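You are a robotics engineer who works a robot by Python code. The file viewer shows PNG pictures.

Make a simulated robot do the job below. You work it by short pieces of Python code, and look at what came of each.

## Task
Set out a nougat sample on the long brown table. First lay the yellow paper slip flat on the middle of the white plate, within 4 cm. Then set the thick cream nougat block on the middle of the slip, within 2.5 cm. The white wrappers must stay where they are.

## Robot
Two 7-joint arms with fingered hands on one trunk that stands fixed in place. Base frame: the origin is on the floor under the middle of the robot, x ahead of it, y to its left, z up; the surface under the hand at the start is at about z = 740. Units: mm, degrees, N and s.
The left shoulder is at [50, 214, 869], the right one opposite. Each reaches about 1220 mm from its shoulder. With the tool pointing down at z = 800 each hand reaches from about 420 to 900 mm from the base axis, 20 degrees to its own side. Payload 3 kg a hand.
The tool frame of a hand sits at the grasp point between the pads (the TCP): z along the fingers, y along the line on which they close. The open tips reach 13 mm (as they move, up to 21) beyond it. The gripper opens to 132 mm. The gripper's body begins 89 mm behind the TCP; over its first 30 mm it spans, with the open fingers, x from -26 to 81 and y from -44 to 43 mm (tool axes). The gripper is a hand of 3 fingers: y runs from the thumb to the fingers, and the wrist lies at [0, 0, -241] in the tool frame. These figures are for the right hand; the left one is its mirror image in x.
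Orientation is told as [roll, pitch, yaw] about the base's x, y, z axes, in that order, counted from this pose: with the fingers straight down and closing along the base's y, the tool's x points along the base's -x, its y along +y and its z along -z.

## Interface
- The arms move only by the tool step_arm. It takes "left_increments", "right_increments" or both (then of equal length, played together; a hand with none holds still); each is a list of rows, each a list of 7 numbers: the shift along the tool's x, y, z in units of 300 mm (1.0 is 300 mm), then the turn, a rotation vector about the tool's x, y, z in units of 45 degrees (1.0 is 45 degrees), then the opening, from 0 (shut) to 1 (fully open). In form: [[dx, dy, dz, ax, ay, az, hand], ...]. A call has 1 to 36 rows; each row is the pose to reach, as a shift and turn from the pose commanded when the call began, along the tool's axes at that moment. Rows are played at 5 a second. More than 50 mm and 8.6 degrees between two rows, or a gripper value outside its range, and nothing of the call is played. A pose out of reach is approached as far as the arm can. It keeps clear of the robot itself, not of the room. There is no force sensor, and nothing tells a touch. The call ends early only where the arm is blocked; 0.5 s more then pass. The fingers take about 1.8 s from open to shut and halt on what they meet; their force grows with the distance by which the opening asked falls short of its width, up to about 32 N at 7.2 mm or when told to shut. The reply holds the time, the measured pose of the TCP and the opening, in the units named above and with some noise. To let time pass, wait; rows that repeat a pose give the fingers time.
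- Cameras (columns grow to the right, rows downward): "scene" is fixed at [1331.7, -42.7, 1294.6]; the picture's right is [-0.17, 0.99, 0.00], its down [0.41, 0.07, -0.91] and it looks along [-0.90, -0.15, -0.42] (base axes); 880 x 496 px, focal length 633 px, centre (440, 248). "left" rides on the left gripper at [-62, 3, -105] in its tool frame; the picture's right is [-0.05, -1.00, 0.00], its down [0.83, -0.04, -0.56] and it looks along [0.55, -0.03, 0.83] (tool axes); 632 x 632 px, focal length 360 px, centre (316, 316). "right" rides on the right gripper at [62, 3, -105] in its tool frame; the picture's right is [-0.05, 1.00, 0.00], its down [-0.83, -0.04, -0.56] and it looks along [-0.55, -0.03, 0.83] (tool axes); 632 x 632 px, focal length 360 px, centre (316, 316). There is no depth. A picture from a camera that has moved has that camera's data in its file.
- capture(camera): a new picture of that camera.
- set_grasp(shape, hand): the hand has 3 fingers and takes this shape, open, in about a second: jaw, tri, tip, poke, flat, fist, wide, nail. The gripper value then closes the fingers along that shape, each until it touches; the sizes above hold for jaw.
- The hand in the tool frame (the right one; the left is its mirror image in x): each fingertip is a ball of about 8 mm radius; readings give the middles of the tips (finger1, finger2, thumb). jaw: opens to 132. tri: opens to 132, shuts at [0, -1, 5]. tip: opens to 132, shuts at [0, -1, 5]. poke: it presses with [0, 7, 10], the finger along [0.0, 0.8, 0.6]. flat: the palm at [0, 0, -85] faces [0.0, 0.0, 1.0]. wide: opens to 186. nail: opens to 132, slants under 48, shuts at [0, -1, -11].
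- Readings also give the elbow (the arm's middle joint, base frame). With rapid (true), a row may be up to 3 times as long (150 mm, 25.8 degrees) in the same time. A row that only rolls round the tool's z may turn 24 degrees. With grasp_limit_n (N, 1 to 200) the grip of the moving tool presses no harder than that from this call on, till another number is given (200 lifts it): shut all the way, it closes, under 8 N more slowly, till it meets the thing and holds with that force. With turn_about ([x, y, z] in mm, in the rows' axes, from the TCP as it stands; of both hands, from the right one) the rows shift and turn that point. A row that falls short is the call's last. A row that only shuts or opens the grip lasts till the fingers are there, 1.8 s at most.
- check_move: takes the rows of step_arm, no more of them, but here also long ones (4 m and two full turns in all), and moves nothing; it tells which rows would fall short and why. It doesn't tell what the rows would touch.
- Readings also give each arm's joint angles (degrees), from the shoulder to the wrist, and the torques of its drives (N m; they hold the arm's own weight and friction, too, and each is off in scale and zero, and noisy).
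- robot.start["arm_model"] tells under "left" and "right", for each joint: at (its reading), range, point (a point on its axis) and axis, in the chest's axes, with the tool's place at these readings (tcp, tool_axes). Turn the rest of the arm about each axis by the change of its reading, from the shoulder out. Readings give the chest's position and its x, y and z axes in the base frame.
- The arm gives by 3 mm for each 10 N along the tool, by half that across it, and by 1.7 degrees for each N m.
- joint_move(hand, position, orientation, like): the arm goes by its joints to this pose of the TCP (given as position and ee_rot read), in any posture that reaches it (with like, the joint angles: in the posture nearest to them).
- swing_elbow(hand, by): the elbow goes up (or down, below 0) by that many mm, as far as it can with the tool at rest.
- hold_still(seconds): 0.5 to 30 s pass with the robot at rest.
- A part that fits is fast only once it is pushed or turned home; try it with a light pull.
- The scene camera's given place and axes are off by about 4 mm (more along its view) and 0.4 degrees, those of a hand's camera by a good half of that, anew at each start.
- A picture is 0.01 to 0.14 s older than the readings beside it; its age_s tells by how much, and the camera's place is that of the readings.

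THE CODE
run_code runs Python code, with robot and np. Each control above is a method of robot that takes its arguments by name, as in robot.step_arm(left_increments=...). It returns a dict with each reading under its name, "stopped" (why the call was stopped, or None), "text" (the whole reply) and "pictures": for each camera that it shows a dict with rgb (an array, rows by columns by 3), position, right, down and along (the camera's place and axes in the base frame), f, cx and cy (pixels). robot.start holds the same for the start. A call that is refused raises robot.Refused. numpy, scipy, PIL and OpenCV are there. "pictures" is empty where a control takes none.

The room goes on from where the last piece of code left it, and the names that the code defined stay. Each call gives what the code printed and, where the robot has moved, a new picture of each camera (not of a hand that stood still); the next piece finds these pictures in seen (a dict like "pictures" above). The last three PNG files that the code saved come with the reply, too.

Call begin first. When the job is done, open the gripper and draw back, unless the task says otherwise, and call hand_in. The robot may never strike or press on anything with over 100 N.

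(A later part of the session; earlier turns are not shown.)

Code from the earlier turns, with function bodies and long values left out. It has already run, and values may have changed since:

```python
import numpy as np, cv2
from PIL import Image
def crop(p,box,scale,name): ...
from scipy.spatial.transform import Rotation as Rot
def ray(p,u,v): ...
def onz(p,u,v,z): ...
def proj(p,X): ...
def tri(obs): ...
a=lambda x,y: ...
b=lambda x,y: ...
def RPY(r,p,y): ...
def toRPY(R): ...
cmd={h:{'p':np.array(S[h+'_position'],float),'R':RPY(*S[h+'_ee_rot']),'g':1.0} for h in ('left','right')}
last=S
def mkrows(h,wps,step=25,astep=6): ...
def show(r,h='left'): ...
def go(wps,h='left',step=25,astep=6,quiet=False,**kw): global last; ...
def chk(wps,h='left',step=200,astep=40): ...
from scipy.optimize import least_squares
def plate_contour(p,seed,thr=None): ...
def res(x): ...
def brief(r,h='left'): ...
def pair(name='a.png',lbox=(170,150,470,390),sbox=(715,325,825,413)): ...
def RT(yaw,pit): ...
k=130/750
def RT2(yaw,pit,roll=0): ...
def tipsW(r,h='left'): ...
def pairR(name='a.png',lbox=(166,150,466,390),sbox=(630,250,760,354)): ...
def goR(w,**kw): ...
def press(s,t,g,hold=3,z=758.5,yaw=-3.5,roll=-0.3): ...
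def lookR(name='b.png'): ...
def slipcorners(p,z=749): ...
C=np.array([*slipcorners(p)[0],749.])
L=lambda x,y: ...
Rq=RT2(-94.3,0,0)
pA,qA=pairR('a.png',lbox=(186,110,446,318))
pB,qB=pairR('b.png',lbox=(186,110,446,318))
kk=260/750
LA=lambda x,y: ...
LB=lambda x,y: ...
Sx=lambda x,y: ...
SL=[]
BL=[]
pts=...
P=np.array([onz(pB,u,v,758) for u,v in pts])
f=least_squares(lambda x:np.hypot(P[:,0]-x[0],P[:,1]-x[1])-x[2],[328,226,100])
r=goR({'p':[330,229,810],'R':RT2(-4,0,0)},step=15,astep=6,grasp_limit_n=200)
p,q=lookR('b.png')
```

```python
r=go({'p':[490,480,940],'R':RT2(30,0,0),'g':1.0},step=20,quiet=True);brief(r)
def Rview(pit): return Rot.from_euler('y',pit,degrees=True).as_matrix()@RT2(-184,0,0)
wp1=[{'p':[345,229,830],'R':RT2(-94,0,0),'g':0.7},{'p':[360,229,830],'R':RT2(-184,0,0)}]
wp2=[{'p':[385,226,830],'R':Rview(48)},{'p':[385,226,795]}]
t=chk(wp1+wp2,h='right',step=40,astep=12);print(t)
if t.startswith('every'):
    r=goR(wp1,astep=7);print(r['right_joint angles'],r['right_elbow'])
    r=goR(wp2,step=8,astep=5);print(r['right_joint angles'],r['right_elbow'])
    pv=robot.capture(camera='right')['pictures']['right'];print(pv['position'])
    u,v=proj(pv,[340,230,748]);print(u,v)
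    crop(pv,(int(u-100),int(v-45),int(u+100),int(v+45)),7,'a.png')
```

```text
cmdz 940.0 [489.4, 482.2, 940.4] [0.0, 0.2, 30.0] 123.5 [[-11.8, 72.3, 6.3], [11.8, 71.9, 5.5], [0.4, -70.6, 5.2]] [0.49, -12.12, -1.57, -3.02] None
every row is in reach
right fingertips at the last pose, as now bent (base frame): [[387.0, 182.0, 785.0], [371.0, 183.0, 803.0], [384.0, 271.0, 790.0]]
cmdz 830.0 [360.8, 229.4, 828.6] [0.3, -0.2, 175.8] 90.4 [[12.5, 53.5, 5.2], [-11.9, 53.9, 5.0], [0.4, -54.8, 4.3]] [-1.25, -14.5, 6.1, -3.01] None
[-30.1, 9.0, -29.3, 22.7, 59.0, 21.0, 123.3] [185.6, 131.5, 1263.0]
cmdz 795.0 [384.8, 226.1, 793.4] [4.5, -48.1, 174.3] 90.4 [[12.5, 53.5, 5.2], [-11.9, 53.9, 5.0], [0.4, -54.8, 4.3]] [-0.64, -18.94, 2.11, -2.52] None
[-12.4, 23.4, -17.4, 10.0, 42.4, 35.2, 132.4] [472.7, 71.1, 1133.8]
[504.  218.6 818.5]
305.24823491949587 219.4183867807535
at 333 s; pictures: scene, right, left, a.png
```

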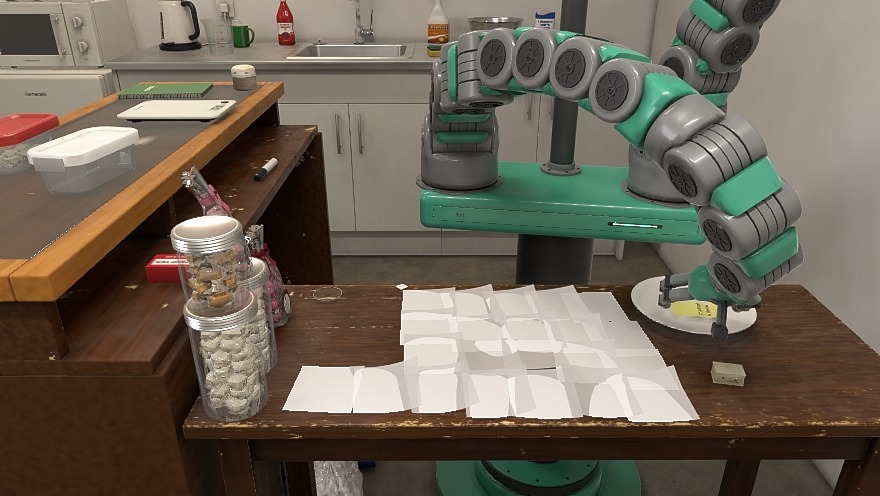

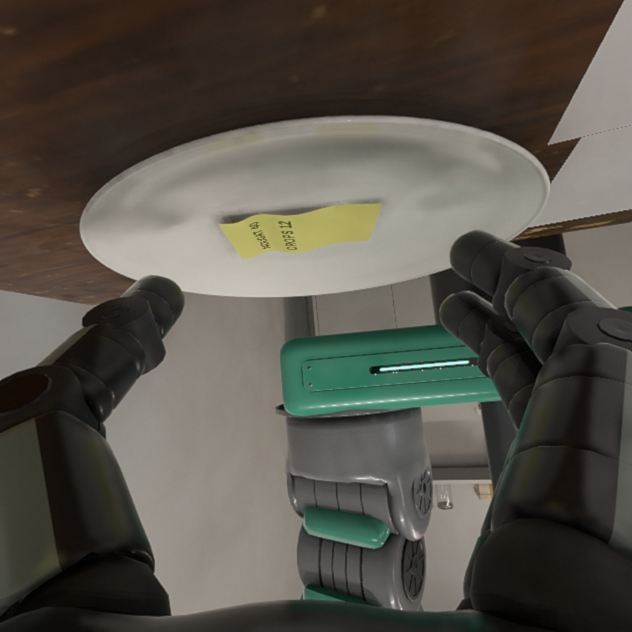

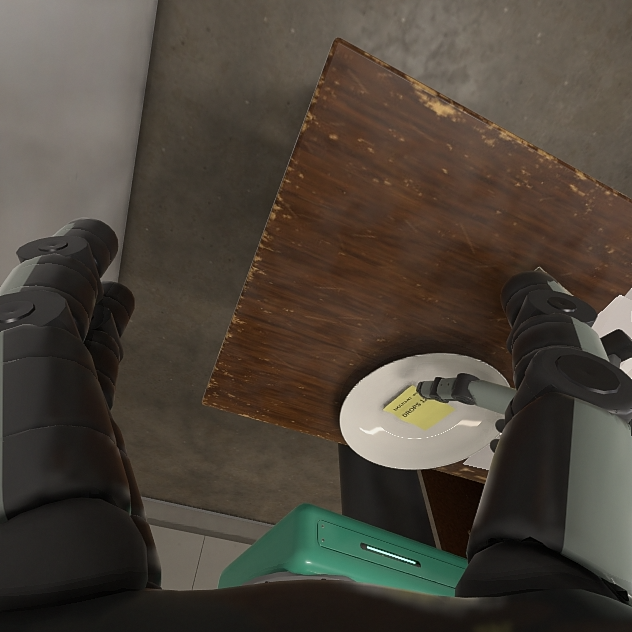

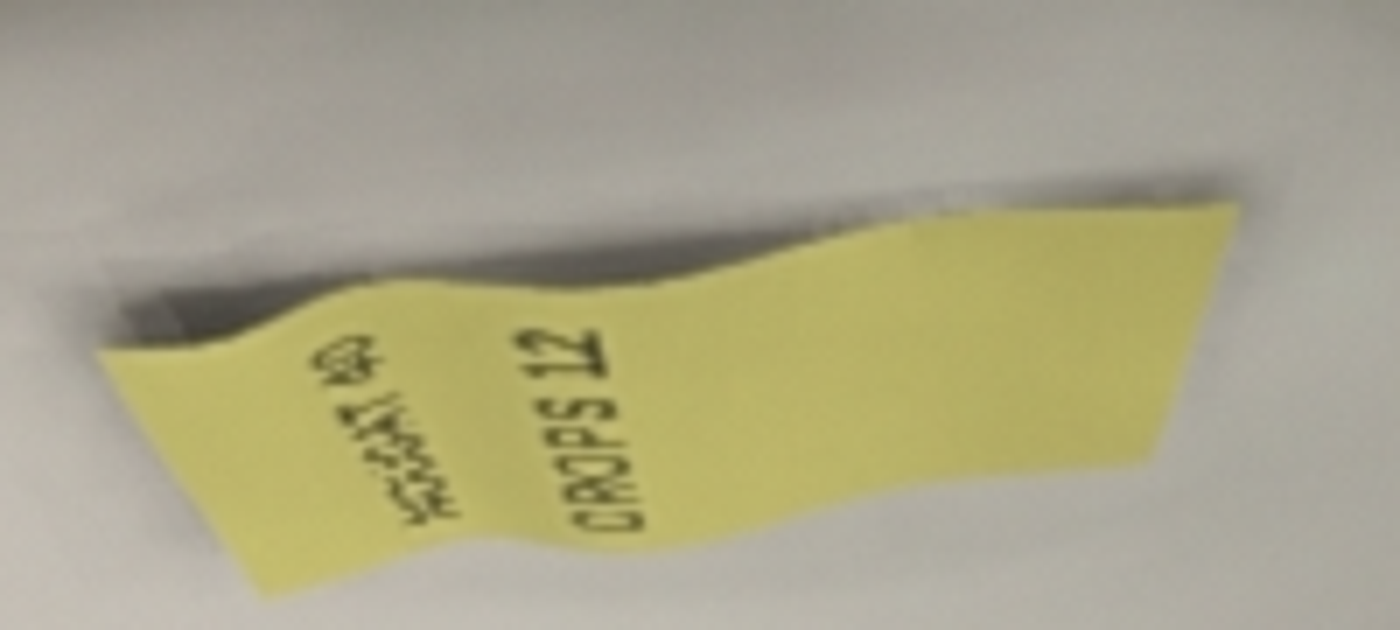

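```python
def profile(pv,C,yaw):
    a=pv['rgb'].astype(np.float32)
    Y=(a[...,0]+a[...,1])/2-a[...,2]
    u,v=proj(pv,[C[0],C[1],749]);u=int(u);v=int(v)
    sub=Y[v-50:v+45,u-110:u+110];sub=cv2.resize(sub,None,fx=4,fy=4,interpolation=cv2.INTER_CUBIC)
    m=(sub>45).astype(np.uint8);m=cv2.morphologyEx(m,cv2.MORPH_CLOSE,np.ones((25,25),np.uint8))
    n,lab,st,_=cv2.connectedComponentsWithStats(m);m=lab==1+np.argmax(st[1:,4])
    an=np.radians(yaw);ex=np.array([np.cos(an),np.sin(an),0]);ey=np.array([-np.sin(an),np.cos(an),0])
    out={}
    for name,t,fn in (('far',25,np.min),('near',-25,np.max)):
        pts=[]
        for c in range(m.shape[1]):
            w=np.nonzero(m[:,c])[0]
            if len(w)<2: continue
            o,d=ray(pv,u-110+(c+.5)/4,v-50+(fn(w)+.5)/4)
            X=o+d*((np.array([C[0],C[1],0])+t*ex-o)@ex)/(d@ex)
            pts.append(((X-[C[0],C[1],0])@ey,X[2]))
        pts=np.array(pts);pts=pts[np.argsort(pts[:,0])]
        ss=np.arange(-36,37,3);out[name]=np.interp(ss,pts[:,0],pts[:,1])
    print('s   ',' '.join('%4d'%s for s in ss))
    for kx in out: print('%-4s'%kx,' '.join('%4.1f'%(z-740) for z in out[kx]))
profile(pv,[330.7,230.7],-3.9)
```

```text
s     -36  -33  -30  -27  -24  -21  -18  -15  -12   -9   -6   -3    0    3    6    9   12   15   18   21   24   27   30   33   36
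far  10.9 10.4 10.3 10.1  9.9  9.6  9.5  9.6  9.8 10.1 10.7 11.4 11.9 12.2 12.2 12.0 11.5 11.0 10.6 10.6 11.5 12.6 13.4 13.6 13.5
near  7.9  9.1  9.1  9.1  9.0  9.0  9.0  9.3  9.7 10.3 10.9 11.8 12.3 12.6 12.8 12.6 12.0 11.2 10.6 10.4 10.8 11.6 12.4 13.1 13.7
at 333 s; pictures: none, as the robot has not moved
```

```python
def press2(s,t,g=0.02,hold=2,z=758.5,yaw=-3.9,roll=-0.2,pic=None):
    a=np.radians(yaw);ex=np.array([np.cos(a),np.sin(a)]);ey=np.array([-np.sin(a),np.cos(a)])
    xy=C[:2]+s*ey+t*ex
    newg=abs(cmd['right']['g']-g)>1e-6
    go({'p':[*xy,776],'R':RT2(yaw-180,0,roll),'g':g,'n':4},h='right',quiet=True,step=8)
    if newg: robot.hold_still(seconds=2.5)
    go([{'p':[*xy,764],'step':4},{'p':[*xy,z],'step':1.2}],h='right',quiet=True)
    r=robot.hold_still(seconds=hold);brief(r,'right')
    T=tipsW(r,'right');print('   tips s',(T[:,:2]-C[:2])@ey,'t',(T[:,:2]-C[:2])@ex)
    if pic: pairR(pic)
    go([{'p':[*xy,763],'step':1.2},{'p':[*xy,776],'step':4}],h='right',quiet=True)
def upright():
    go([{'p':[385,226,830]},{'p':[335,229,810],'R':RT2(-184,0,0)}],h='right',quiet=True,step=10,astep=5)
def survey(name='a.png'):
    global C,pv
    go({'p':[332,229,800],'R':RT2(-184,0,0),'g':0.7,'n':8},h='right',quiet=True)
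    pt=robot.capture(camera='right')['pictures']['right'];rect=slipcorners(pt);print(rect)
    C=np.array([*rect[0],749.]);yw=rect[2]-90 if rect[1][0]>rect[1][1] else rect[2]
    go([{'p':[385,226,830],'R':Rview(48)},{'p':[385,226,795]}],h='right',quiet=True,step=8,astep=5)
    pv=robot.capture(camera='right')['pictures']['right']
    u,v=proj(pv,[340,230,748])
    Image.fromarray(pv['rgb']).crop((int(u-100),int(v-45),int(u+100),int(v+45))).resize((1400,630),Image.BICUBIC).rotate(180).save(name)
    profile(pv,C,yw)
C=np.array([330.7,230.7,749])
upright()
press2(20,0,pic='b.png')
press2(20,10)
press2(20,-10)
survey()
```

```text
cmdz 758.5 [331.4, 253.2, 760.1] [-0.3, 0.0, 176.1] 0.0 [[11.7, 4.8, 3.6], [-12.0, 5.8, 4.5], [-0.2, -6.3, 2.8]] [-0.66, -10.51, 2.31, 1.24] None
   tips s [17.714 16.719 28.81 ] t [ 10.868 -12.832  -1.032]
cmdz 758.5 [342.8, 251.2, 760.4] [-0.4, 0.1, 176.1] 3.5 [[11.3, 8.5, 5.3], [-12.1, 8.5, 4.7], [0.9, -9.5, 4.5]] [-0.65, -6.69, 1.83, 3.69] None
   tips s [12.813 12.809 30.807] t [21.987 -1.414 11.585]
cmdz 758.5 [321.5, 252.0, 760.3] [-0.4, 0.0, 176.0] 2.8 [[12.2, 9.8, 4.4], [-12.1, 8.5, 4.7], [-0.1, -9.4, 4.2]] [-0.44, -5.25, 1.49, 3.26] None
   tips s [10.835 12.179 30.054] t [  1.556 -22.742 -10.711]
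((326.1728820800781, 236.41073608398438), (73.97911071777344, 52.00987243652344), 76.95988464355469)
s     -36  -33  -30  -27  -24  -21  -18  -15  -12   -9   -6   -3    0    3    6    9   12   15   18   21   24   27   30   33   36
far   9.7  9.3  9.1  8.9  8.6  8.6  8.6  8.5  8.8  9.3  9.9 10.4 10.8 10.8 10.6 10.3  9.9  9.3  9.2  9.7 10.9 12.1 12.5 12.3 12.7
near  8.3  8.3  8.4  8.2  8.3  8.2  8.3  8.7  9.2  9.8 10.5 11.1 11.6 11.9 12.0 11.5 10.7  9.7  9.1  9.0  9.3 10.1 10.9 11.7 12.3
at 366 s; pictures: scene, b.png, a.png
```

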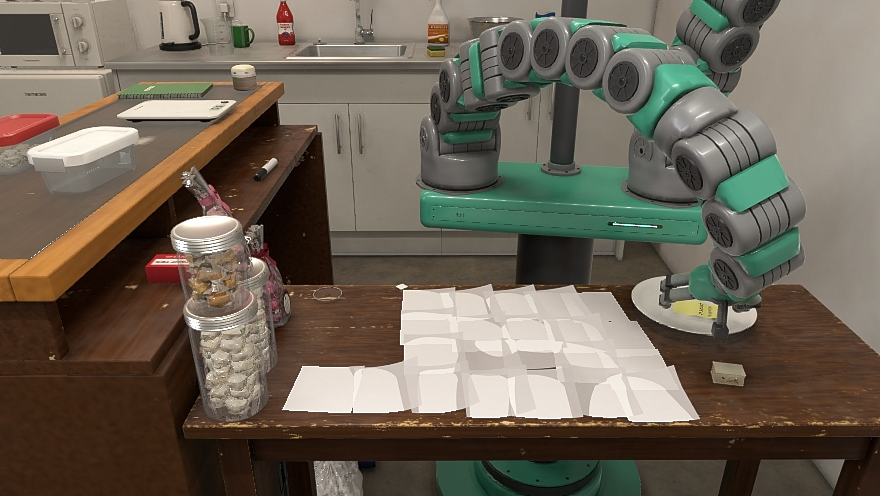

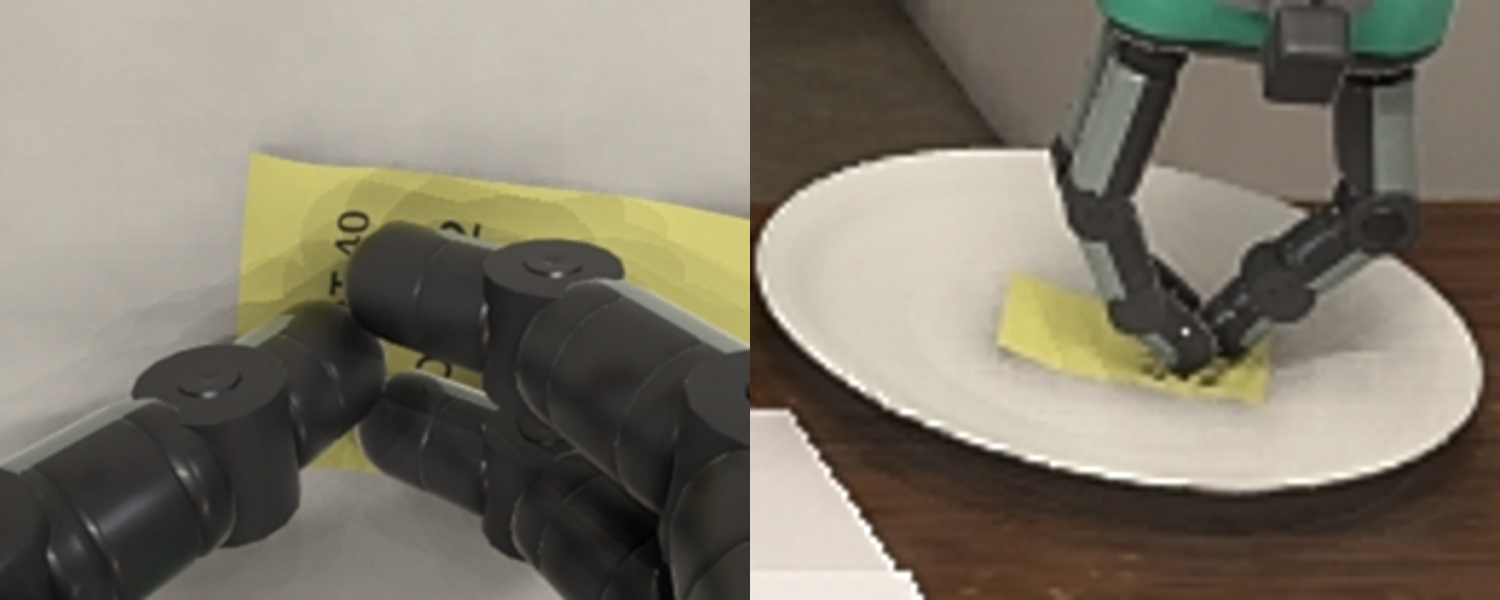

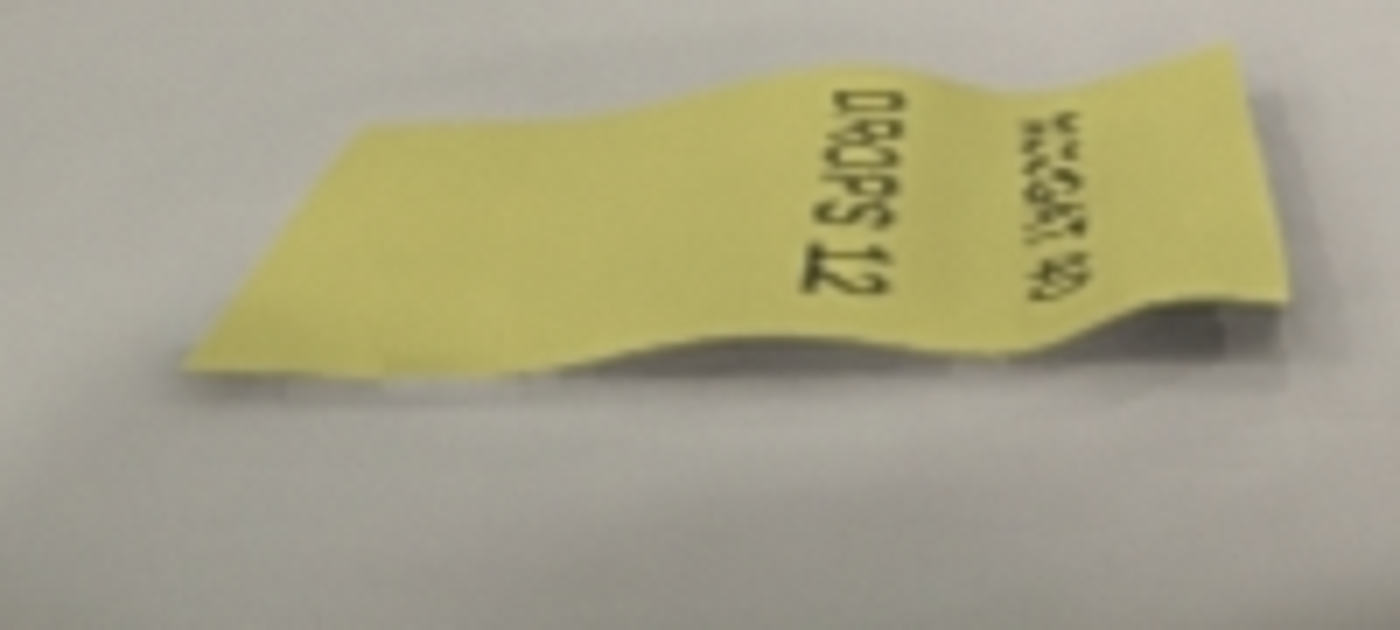

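```python
upright()
r=goR({'p':[*C[:2],780],'R':RT2(-193,0,-0.2),'g':0.12,'n':6})
r=robot.hold_still(seconds=2.5);brief(r,'right')
r=goR([{'p':[*C[:2],765],'step':4},{'p':[*C[:2],760.3],'step':1}])
r=robot.hold_still(seconds=0.7);brief(r,'right')
r=goR({'p':[330,225,760.3],'R':RT2(-186,0,-0.2)},step=1.2,astep=0.8)
r=goR([{'p':[330,225,764],'step':1},{'p':[330,225,785],'step':4}])
r=goR({'p':[332,229,800],'R':RT2(-184,0,0),'g':0.7,'n':8})
p,q=pairR('a.png',lbox=(166,110,466,350));rect=slipcorners(p);print(rect)
```

```text
cmdz 780.0 [324.8, 238.7, 779.1] [0.0, 0.1, 167.2] 19.3 [[12.1, 15.2, 4.2], [-11.8, 13.8, 3.8], [0.6, -17.5, 2.8]] [-0.44, -16.05, 2.79, -1.91] None
cmdz 780.0 [325.0, 238.6, 779.1] [0.0, 0.1, 167.3] 15.3 [[11.9, 16.3, 6.3], [-11.8, 15.7, 5.4], [-0.3, -16.5, 4.6]] [-0.74, -15.64, 2.88, -1.83] None
cmdz 760.3 [325.3, 236.2, 760.3] [-0.1, 0.2, 167.3] 15.4 [[12.0, 15.8, 4.9], [-11.8, 15.7, 5.4], [-0.3, -16.5, 4.6]] [-0.41, -11.48, 2.32, 0.98] None
cmdz 760.3 [325.5, 236.1, 760.1] [0.0, 0.1, 167.3] 16.4 [[12.0, 15.8, 4.9], [-11.8, 15.7, 5.4], [-0.3, -16.5, 4.6]] [-0.29, -12.7, 2.39, -0.11] None
cmdz 760.3 [329.6, 226.1, 760.8] [-0.1, -0.1, 173.8] 15.9 [[11.7, 14.9, 5.2], [-11.8, 15.5, 5.3], [-0.3, -16.5, 4.6]] [-0.16, -10.8, 1.86, 2.43] None
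cmdz 785.0 [329.7, 225.0, 784.0] [-0.2, -0.1, 173.9] 16.5 [[11.6, 15.7, 4.7], [-11.9, 15.6, 5.0], [0.0, -17.5, 3.1]] [-0.76, -15.44, 2.33, -3.51] None
cmdz 800.0 [332.7, 229.8, 799.4] [-0.3, 0.0, 175.9] 84.9 [[12.1, 51.8, 5.7], [-12.8, 50.9, 5.5], [0.4, -51.3, 4.5]] [-0.82, -16.0, 3.31, -1.89] None
((331.1257629394531, 229.95797729492188), (74.1428451538086, 51.56521987915039), 80.3128662109375)
at 383 s; pictures: scene, right, a.png
```

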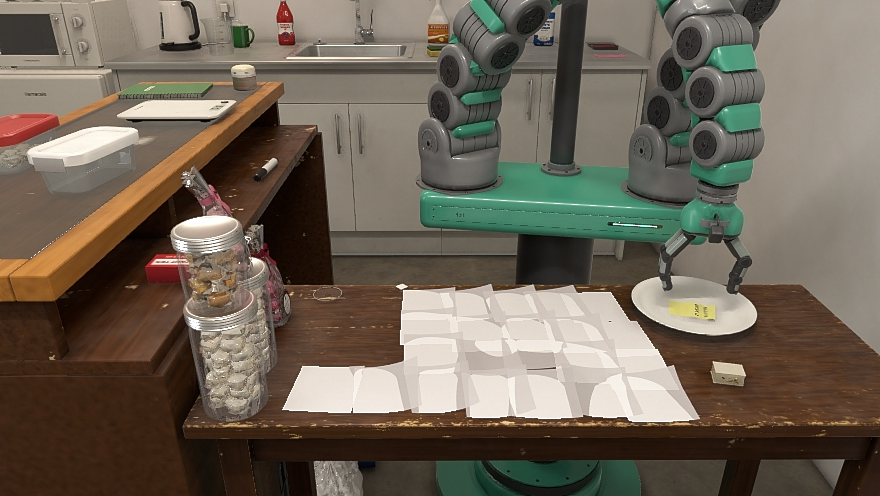

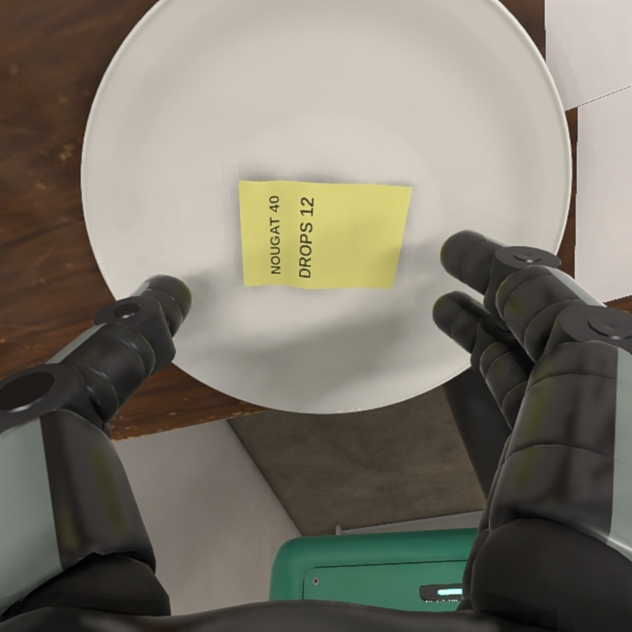

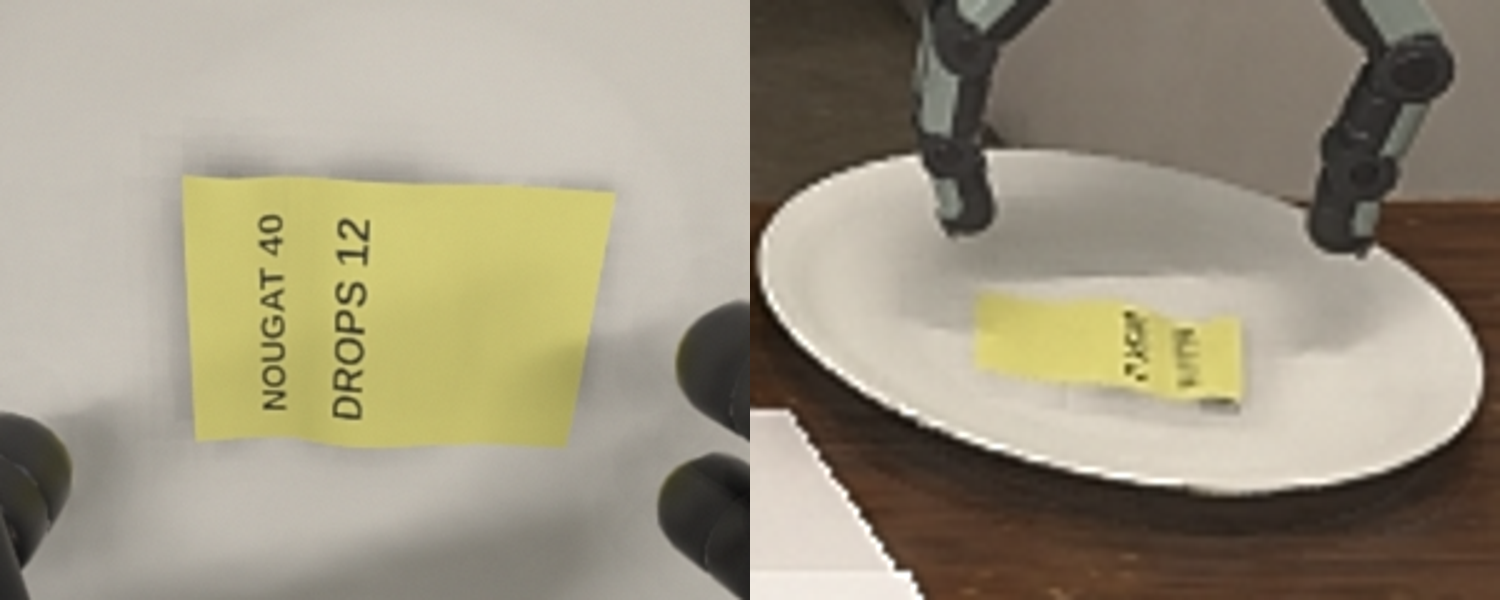

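```python
pts=[(156,3),(110,62),(86,125),(81,180),(90,240),(200,383),(265,407),(322,413),(385,404),(430,387),(562,235),(572,175),(566,115),(545,60),(505,5)]
P=np.array([onz(p,u,v,758) for u,v in pts])
f=least_squares(lambda x:np.hypot(P[:,0]-x[0],P[:,1]-x[1])-x[2],[328,226,100]);print('plate',f.x,np.std(f.fun))
C1=np.array(rect[0]);yawS=rect[2]-90
r=goR({'p':[335,229,815],'R':RT2(yawS-90,0,0),'g':0.36},astep=6)
pt=robot.capture(camera='right')['pictures']['right'];print(slipcorners(pt))
C2=np.array(slipcorners(pt)[0])
r=goR({'p':[514.5,240.5,810],'R':RT2(-93,0,0)},step=15)
r=goR({'p':[514.5,240.5,770]},step=6)
p,q=pairR('a.png',sbox=(650,320,780,424))
```

```text
plate [326.805 229.552 102.234] 0.6822091912527324
cmdz 815.0 [334.9, 229.0, 815.1] [0.2, -0.3, -99.6] 44.8 [[12.0, 29.8, 4.5], [-11.5, 30.1, 5.0], [-0.1, -30.8, 3.9]] [-0.29, -16.88, 0.83, -3.45] None
((331.1114807128906, 225.61538696289062), (72.64309692382812, 50.6290283203125), 79.866943359375)
cmdz 810.0 [513.0, 243.1, 808.2] [-0.3, -0.3, -93.0] 47.9 [[12.2, 32.1, 5.3], [-12.4, 32.4, 5.5], [-0.2, -32.8, 4.0]] [-0.19, -18.66, 0.92, -3.21] None
cmdz 770.0 [513.9, 242.0, 768.4] [-0.2, -0.3, -93.1] 47.9 [[12.2, 32.1, 5.3], [-12.4, 32.4, 5.5], [-0.2, -32.8, 4.0]] [-0.81, -20.87, 0.22, -3.11] None
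at 391 s; pictures: scene, right, a.png
```

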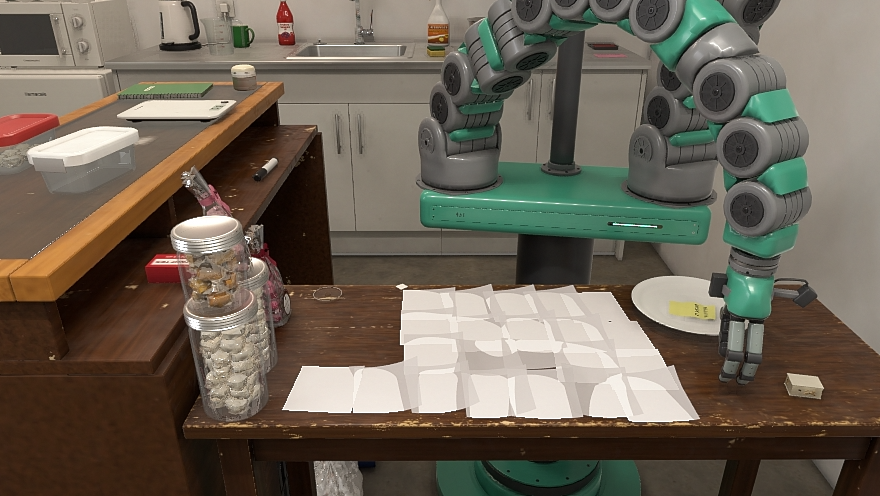

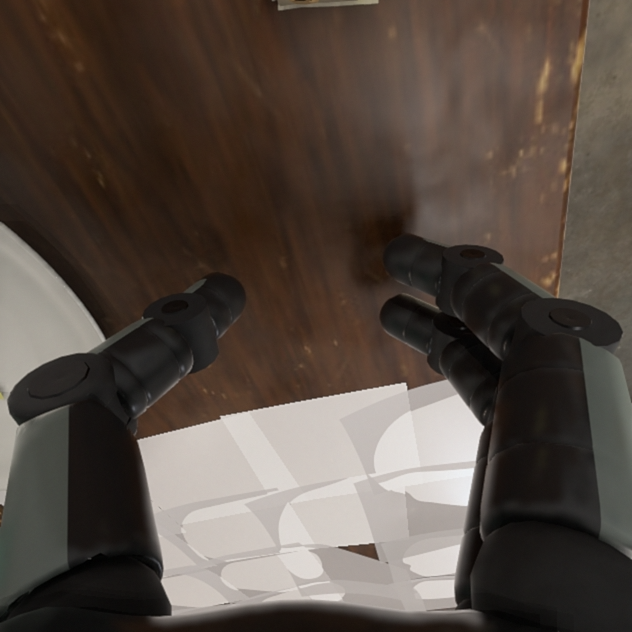

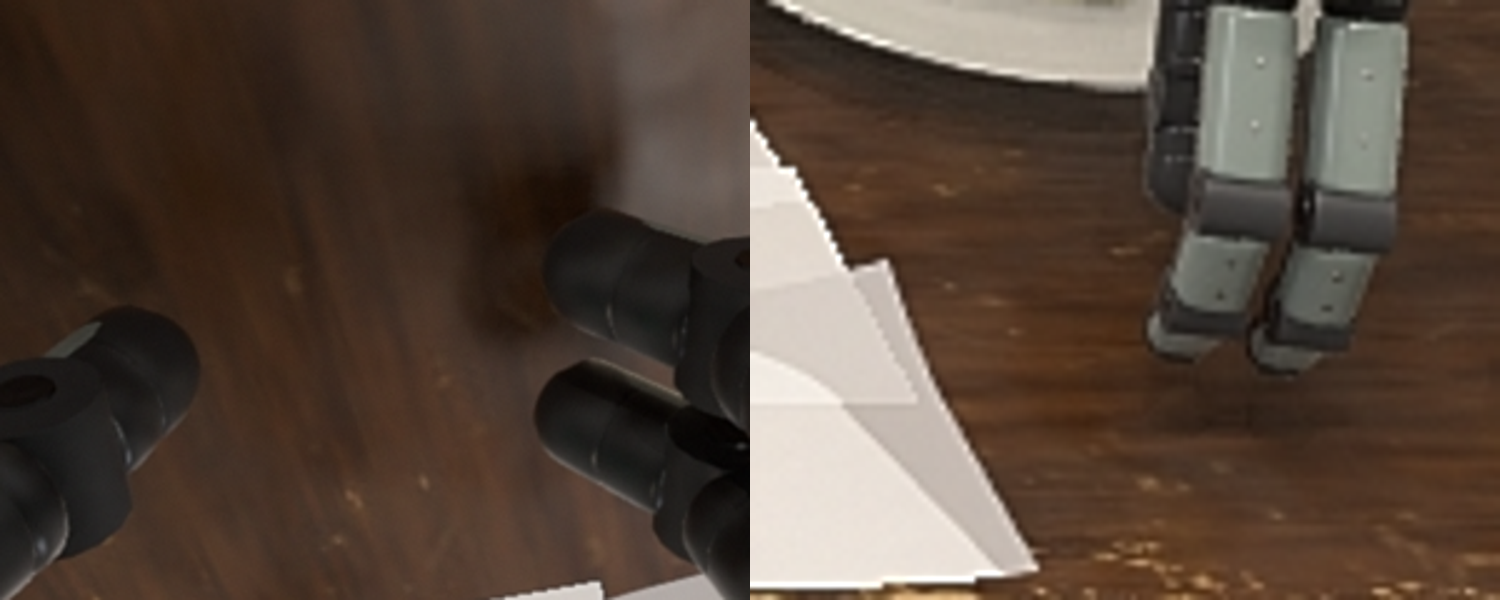

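```python
print(last['text'])
print('block expected in pt at',proj(pt,[514.5,240.5,758]))
Image.fromarray(pt['rgb']).save('b.png')
s_=seen['scene'];print('block now',onz(s_,804,380,758))
r=goR({'p':[514.5,240.5,830]},step=8)
q=robot.capture(camera='scene')['pictures']['scene']
crop(q,(660,320,860,430),6,'a.png')
pl=robot.capture(camera='left')['pictures']['left'];Image.fromarray(pl['rgb']).save('c.png')
```

```text
time: 391.3
left_position: [489.4, 482.0, 940.3]
left_ee_rot: [0.1, 0.2, 30.0]
left_width: 131.4
left_shape: tip
left_fingertips: [[-11.8, 74.8, 4.6], [11.7, 74.4, 4.6], [0.0, -75.4, 3.7]]
left_joint angles: [29.9, 7.5, 1.7, 24.4, -3.7, 20.0, 90.7]
left_joint torques: [0.8, -12.03, -1.73, -2.35, -0.12, -0.15, 0.13]
left_elbow: [317.5, 384.1, 1384.4]
right_position: [513.9, 242.0, 768.4]
right_ee_rot: [-0.2, -0.3, -93.1]
right_width: 47.9
right_shape: jaw
right_fingertips: [[12.2, 32.1, 5.3], [-12.4, 32.4, 5.5], [-0.2, -32.8, 4.0]]
right_joint angles: [-38.6, 17.7, -5.3, 18.0, 7.7, 18.3, 45.7]
right_joint torques: [-0.81, -20.87, 0.22, -3.11, -0.02, 0.26, -0.06]
right_elbow: [380.9, 117.2, 1225.8]
right joints allow a turn about the tool's z of: [120.0, -220.0]
chest position: [-0.6, 0.9, 953.9]
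chest axes: [[1.0, 0.0, 0.0], [0.0, 1.0, 0.0], [0.0, 0.0, 1.0]]
block expected in pt at [755.284 112.624]
block now [527.82  338.043 758.   ]
cmdz 830.0 [513.9, 241.7, 830.0] [-0.2, -0.2, -93.1] 47.9 [[12.2, 32.1, 5.3], [-12.4, 32.4, 5.5], [-0.2, -32.8, 4.0]] [-0.45, -20.95, 0.45, -3.41] None
at 393 s; pictures: scene, right, b.png, a.png, c.png
```

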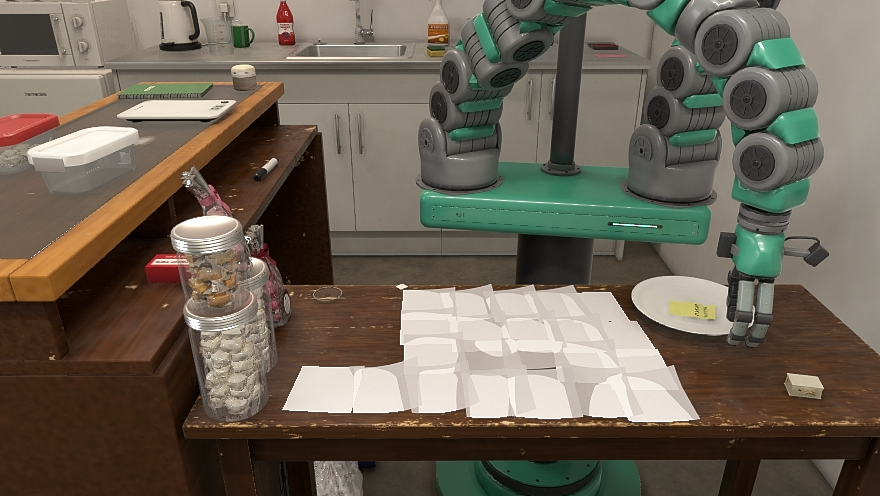

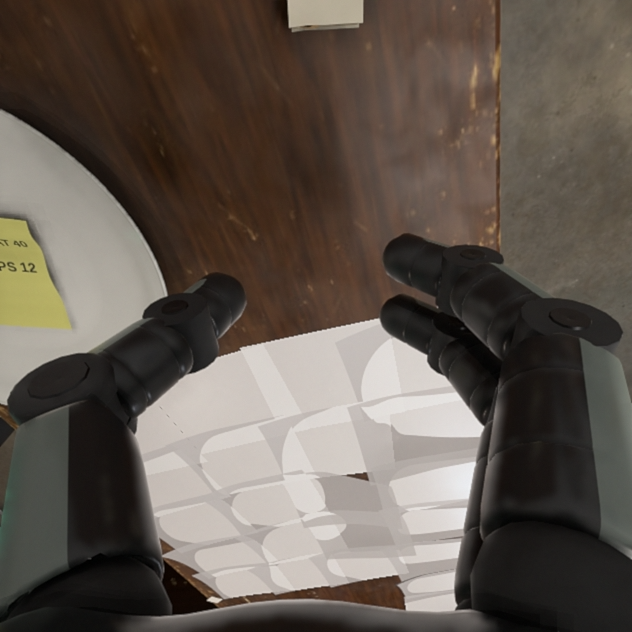

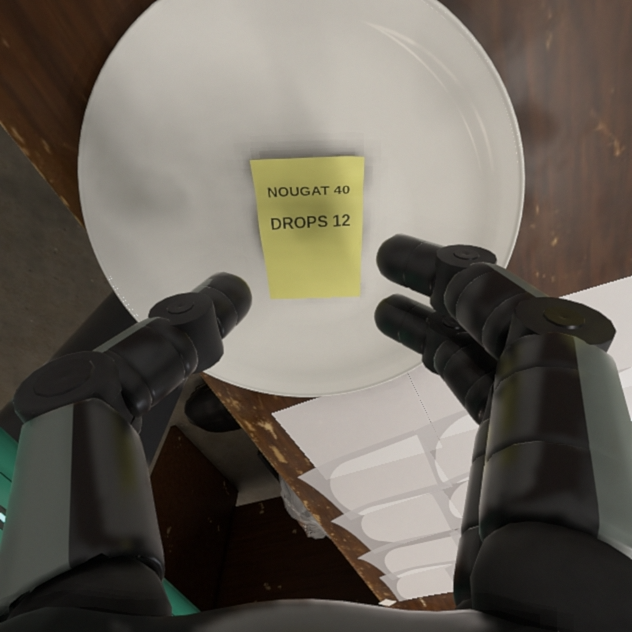

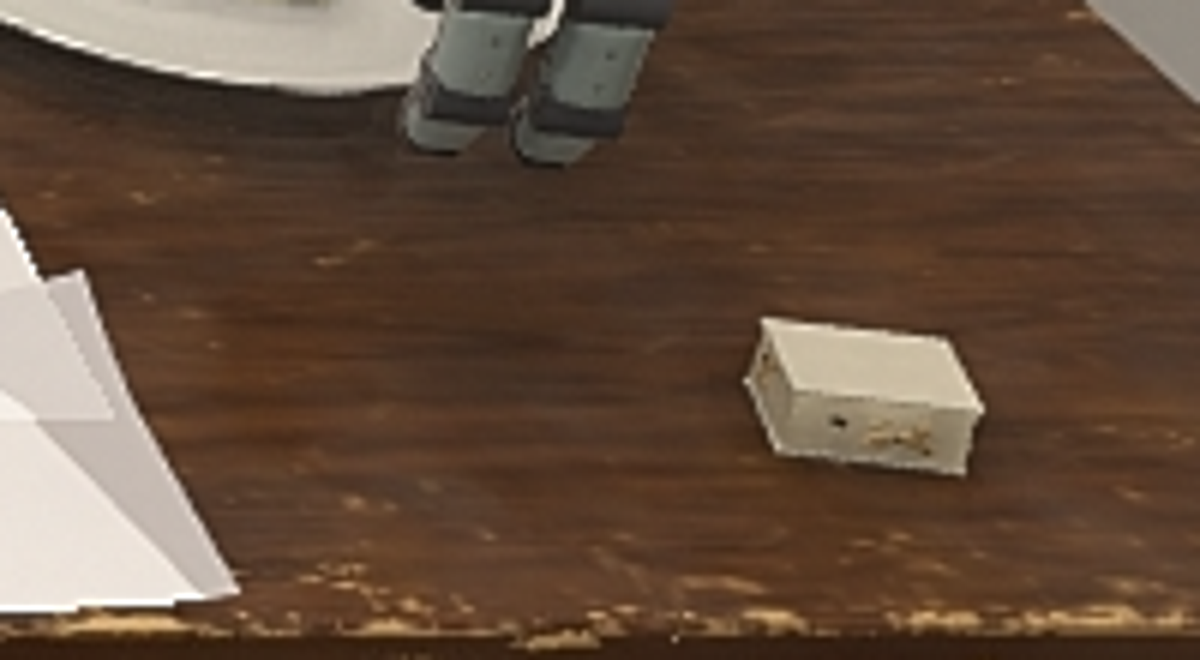

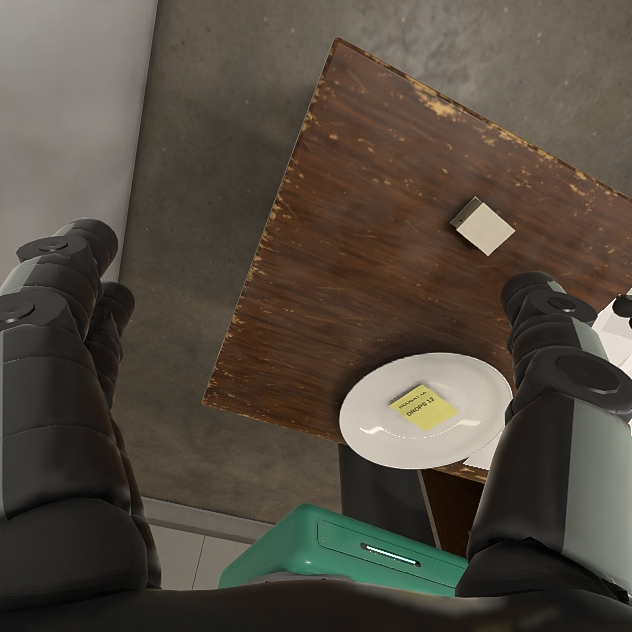

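```python
t=chk({'p':[400,600,1020],'R':RT2(45,0,0)},step=40);print(t)
r=go({'p':[400,600,1020],'R':RT2(45,0,0)},step=15,quiet=True);brief(r);print(r['left_elbow'])
print(chk([{'p':[528,338,830]},{'p':[528,338,756]}],h='right',step=40))
r=goR({'p':[528,338,820]},step=10)
p,q=pairR('a.png',lbox=(166,110,466,350),sbox=(740,320,870,424))
```

```text
every row is in reach
left fingertips at the last pose, as now bent (base frame): [[356.0, 662.0, 1015.0], [339.0, 645.0, 1015.0], [453.0, 548.0, 1016.0]]
cmdz 1020.0 [401.7, 601.4, 1018.9] [-0.2, 0.1, 44.9] 131.4 [[-11.8, 74.8, 4.6], [11.7, 74.4, 4.6], [0.0, -75.4, 3.7]] [0.23, -11.47, -2.05, -3.22] None
[237.5, 442.3, 1414.2]
every row is in reach
right fingertips at the last pose, as now bent (base frame): [[561.0, 349.0, 750.0], [559.0, 325.0, 750.0], [495.0, 340.0, 751.0]]
cmdz 820.0 [527.4, 336.6, 817.9] [-0.1, -0.5, -93.0] 47.9 [[12.2, 32.1, 5.3], [-12.4, 32.4, 5.5], [-0.2, -32.8, 4.0]] [-0.46, -22.16, 0.95, -5.11] None
at 399 s; pictures: scene, right, left, a.png
```

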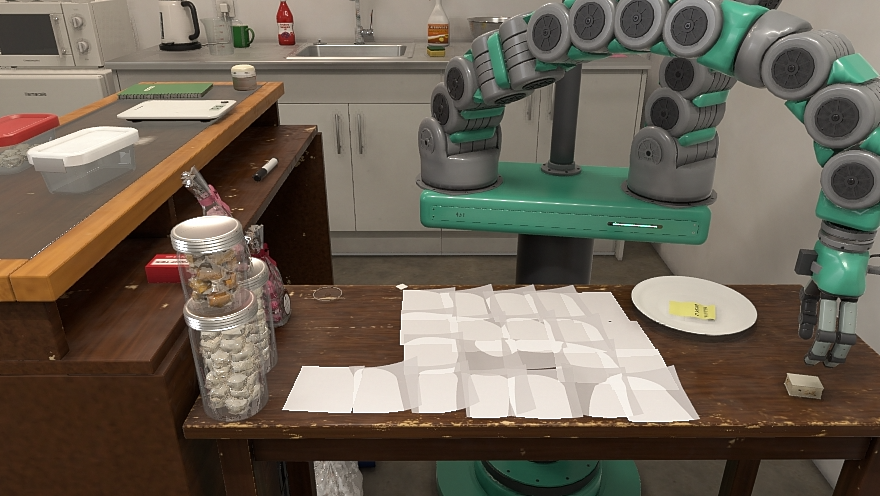

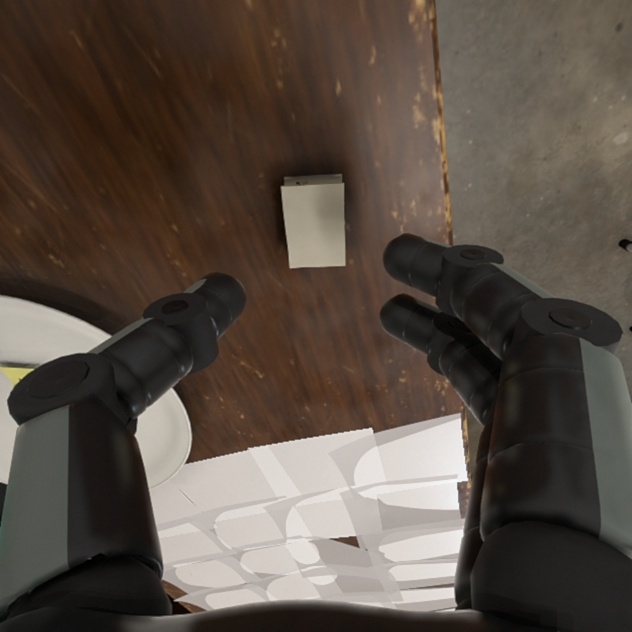

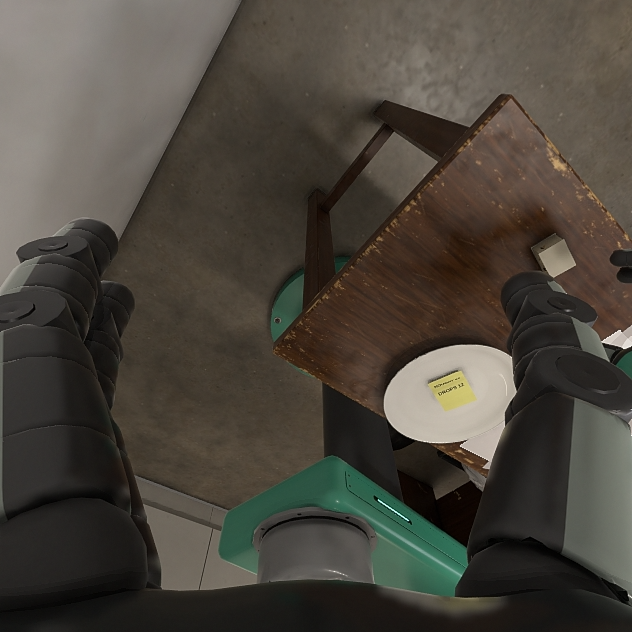

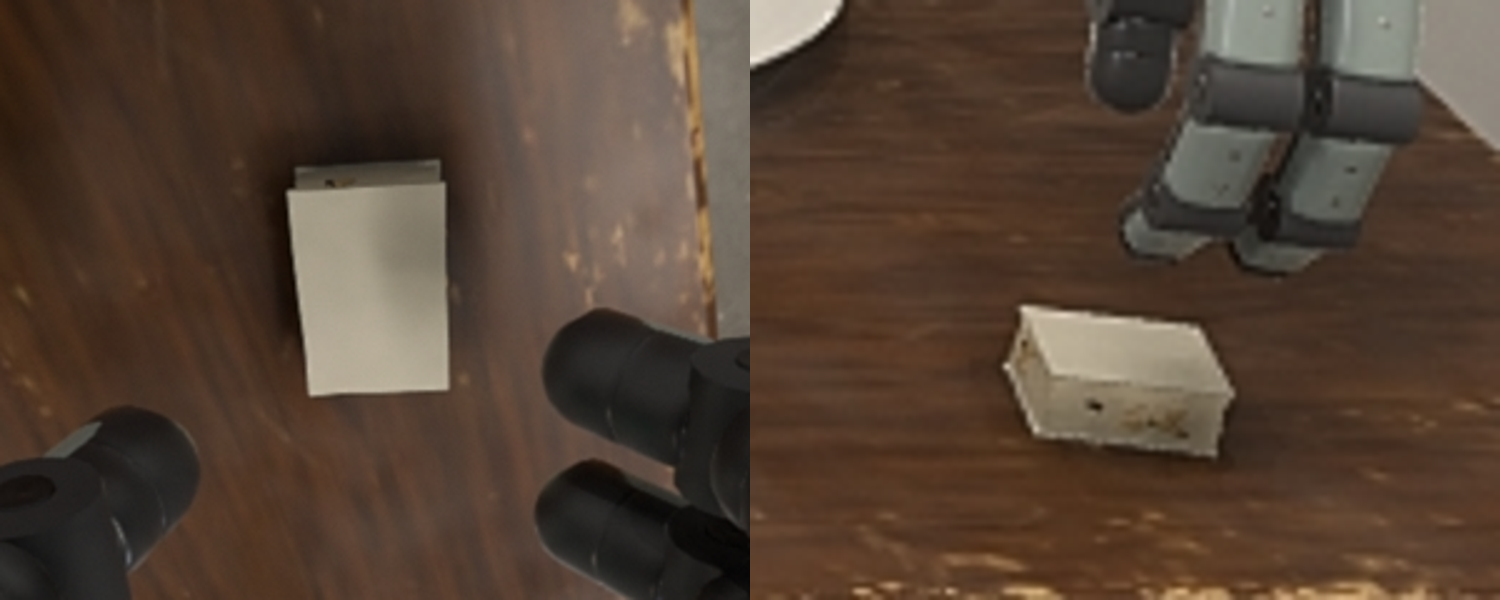

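```python
L=lambda x,y:(p,166+x*0.4,110+y*0.4)
Bk=np.array([onz(*L(x,y),758) for x,y in [(287,191),(445,182),(449,389),(308,396)]]);print(Bk,Bk.mean(0))
bc=Bk.mean(0)[:2]+[0,1.0]
d=(Bk[0]+Bk[1]-Bk[2]-Bk[3]);ywb=np.degrees(np.arctan2(d[1],d[0]))-180;print(ywb)
r=goR([{'p':[*bc,772],'R':RT2(ywb,0,0),'step':6},{'p':[*bc,757.5],'step':2}])
pairR('a.png',sbox=(740,320,870,424));
```

```text
[[514.61  360.609 758.   ]
 [542.761 359.192 758.   ]
 [541.05  318.62  758.   ]
 [512.383 320.064 758.   ]] [527.701 339.621 758.   ]
-92.77958935230555
cmdz 757.5 [527.8, 342.3, 756.3] [-0.2, -0.2, -93.2] 47.9 [[12.2, 32.1, 5.3], [-12.4, 32.4, 5.5], [-0.2, -32.8, 4.0]] [-0.51, -23.53, 0.6, -4.0] None
at 402 s; pictures: scene, right, a.png
```

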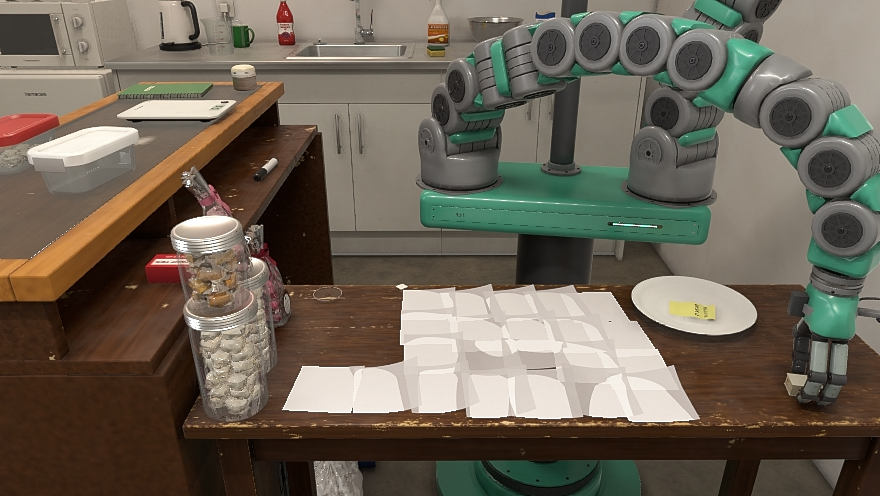

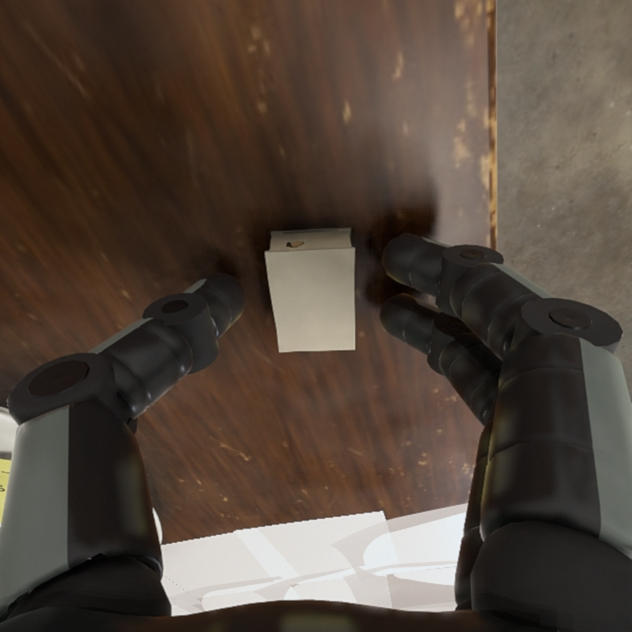

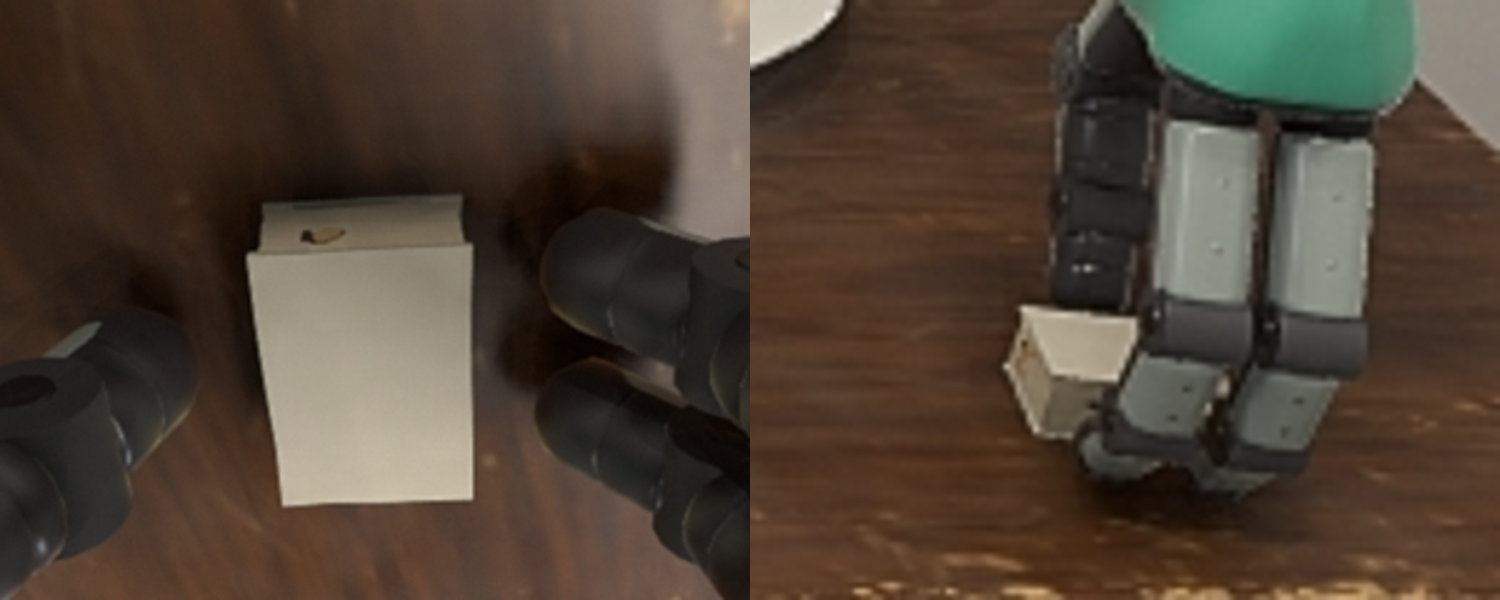

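```python
r=goR({'p':[bc[0],bc[1]-1,758]},step=2)
r=goR({'g':0.0,'n':6},grasp_limit_n=6)
r=robot.hold_still(seconds=1.5);brief(r,'right')
r=goR({'p':[bc[0],bc[1]-1,808]},step=6)
pairR('a.png',sbox=(740,320,870,424));
assert 22<r['right_width']<30
Rq=RT2(-99.9,0,0)
r=goR({'p':[332.8,237,808],'R':Rq},step=12)
r=goR({'p':[332.8,237,780]},step=5)
p,q=pairR('b.png');
```

```text
cmdz 758.0 [526.3, 339.5, 757.6] [-0.2, -0.2, -93.2] 47.9 [[12.2, 32.1, 5.3], [-12.4, 32.4, 5.5], [-0.2, -32.8, 4.0]] [-0.25, -22.58, 0.83, -3.03] None
cmdz 758.0 [526.4, 339.5, 757.7] [-0.2, -0.2, -93.2] 26.7 [[12.5, 20.2, 5.1], [-12.7, 20.3, 5.2], [0.0, -21.0, 3.0]] [-0.35, -23.04, 0.44, -3.68] None
cmdz 758.0 [526.4, 339.4, 757.7] [-0.2, -0.2, -93.2] 26.5 [[12.5, 20.2, 5.1], [-12.7, 20.3, 5.2], [0.0, -21.0, 3.0]] [-0.89, -22.55, 0.88, -3.47] None
cmdz 808.0 [528.1, 340.2, 809.4] [-0.2, -0.2, -93.2] 26.5 [[12.5, 20.2, 5.1], [-12.7, 20.3, 5.2], [0.0, -21.0, 3.0]] [-0.39, -23.23, 0.95, -3.94] None
cmdz 808.0 [333.2, 238.5, 807.0] [0.1, -0.4, -99.9] 26.5 [[12.5, 20.2, 5.1], [-12.7, 20.3, 5.2], [0.0, -21.0, 3.0]] [-0.05, -16.85, -0.7, -2.13] None
cmdz 780.0 [333.3, 237.3, 780.4] [-0.3, -0.4, -99.9] 26.1 [[12.5, 20.2, 5.1], [-12.7, 20.3, 5.2], [-0.1, -22.2, 4.0]] [-0.97, -17.39, 0.49, -2.76] None
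at 415 s; pictures: scene, right, a.png, b.png
```

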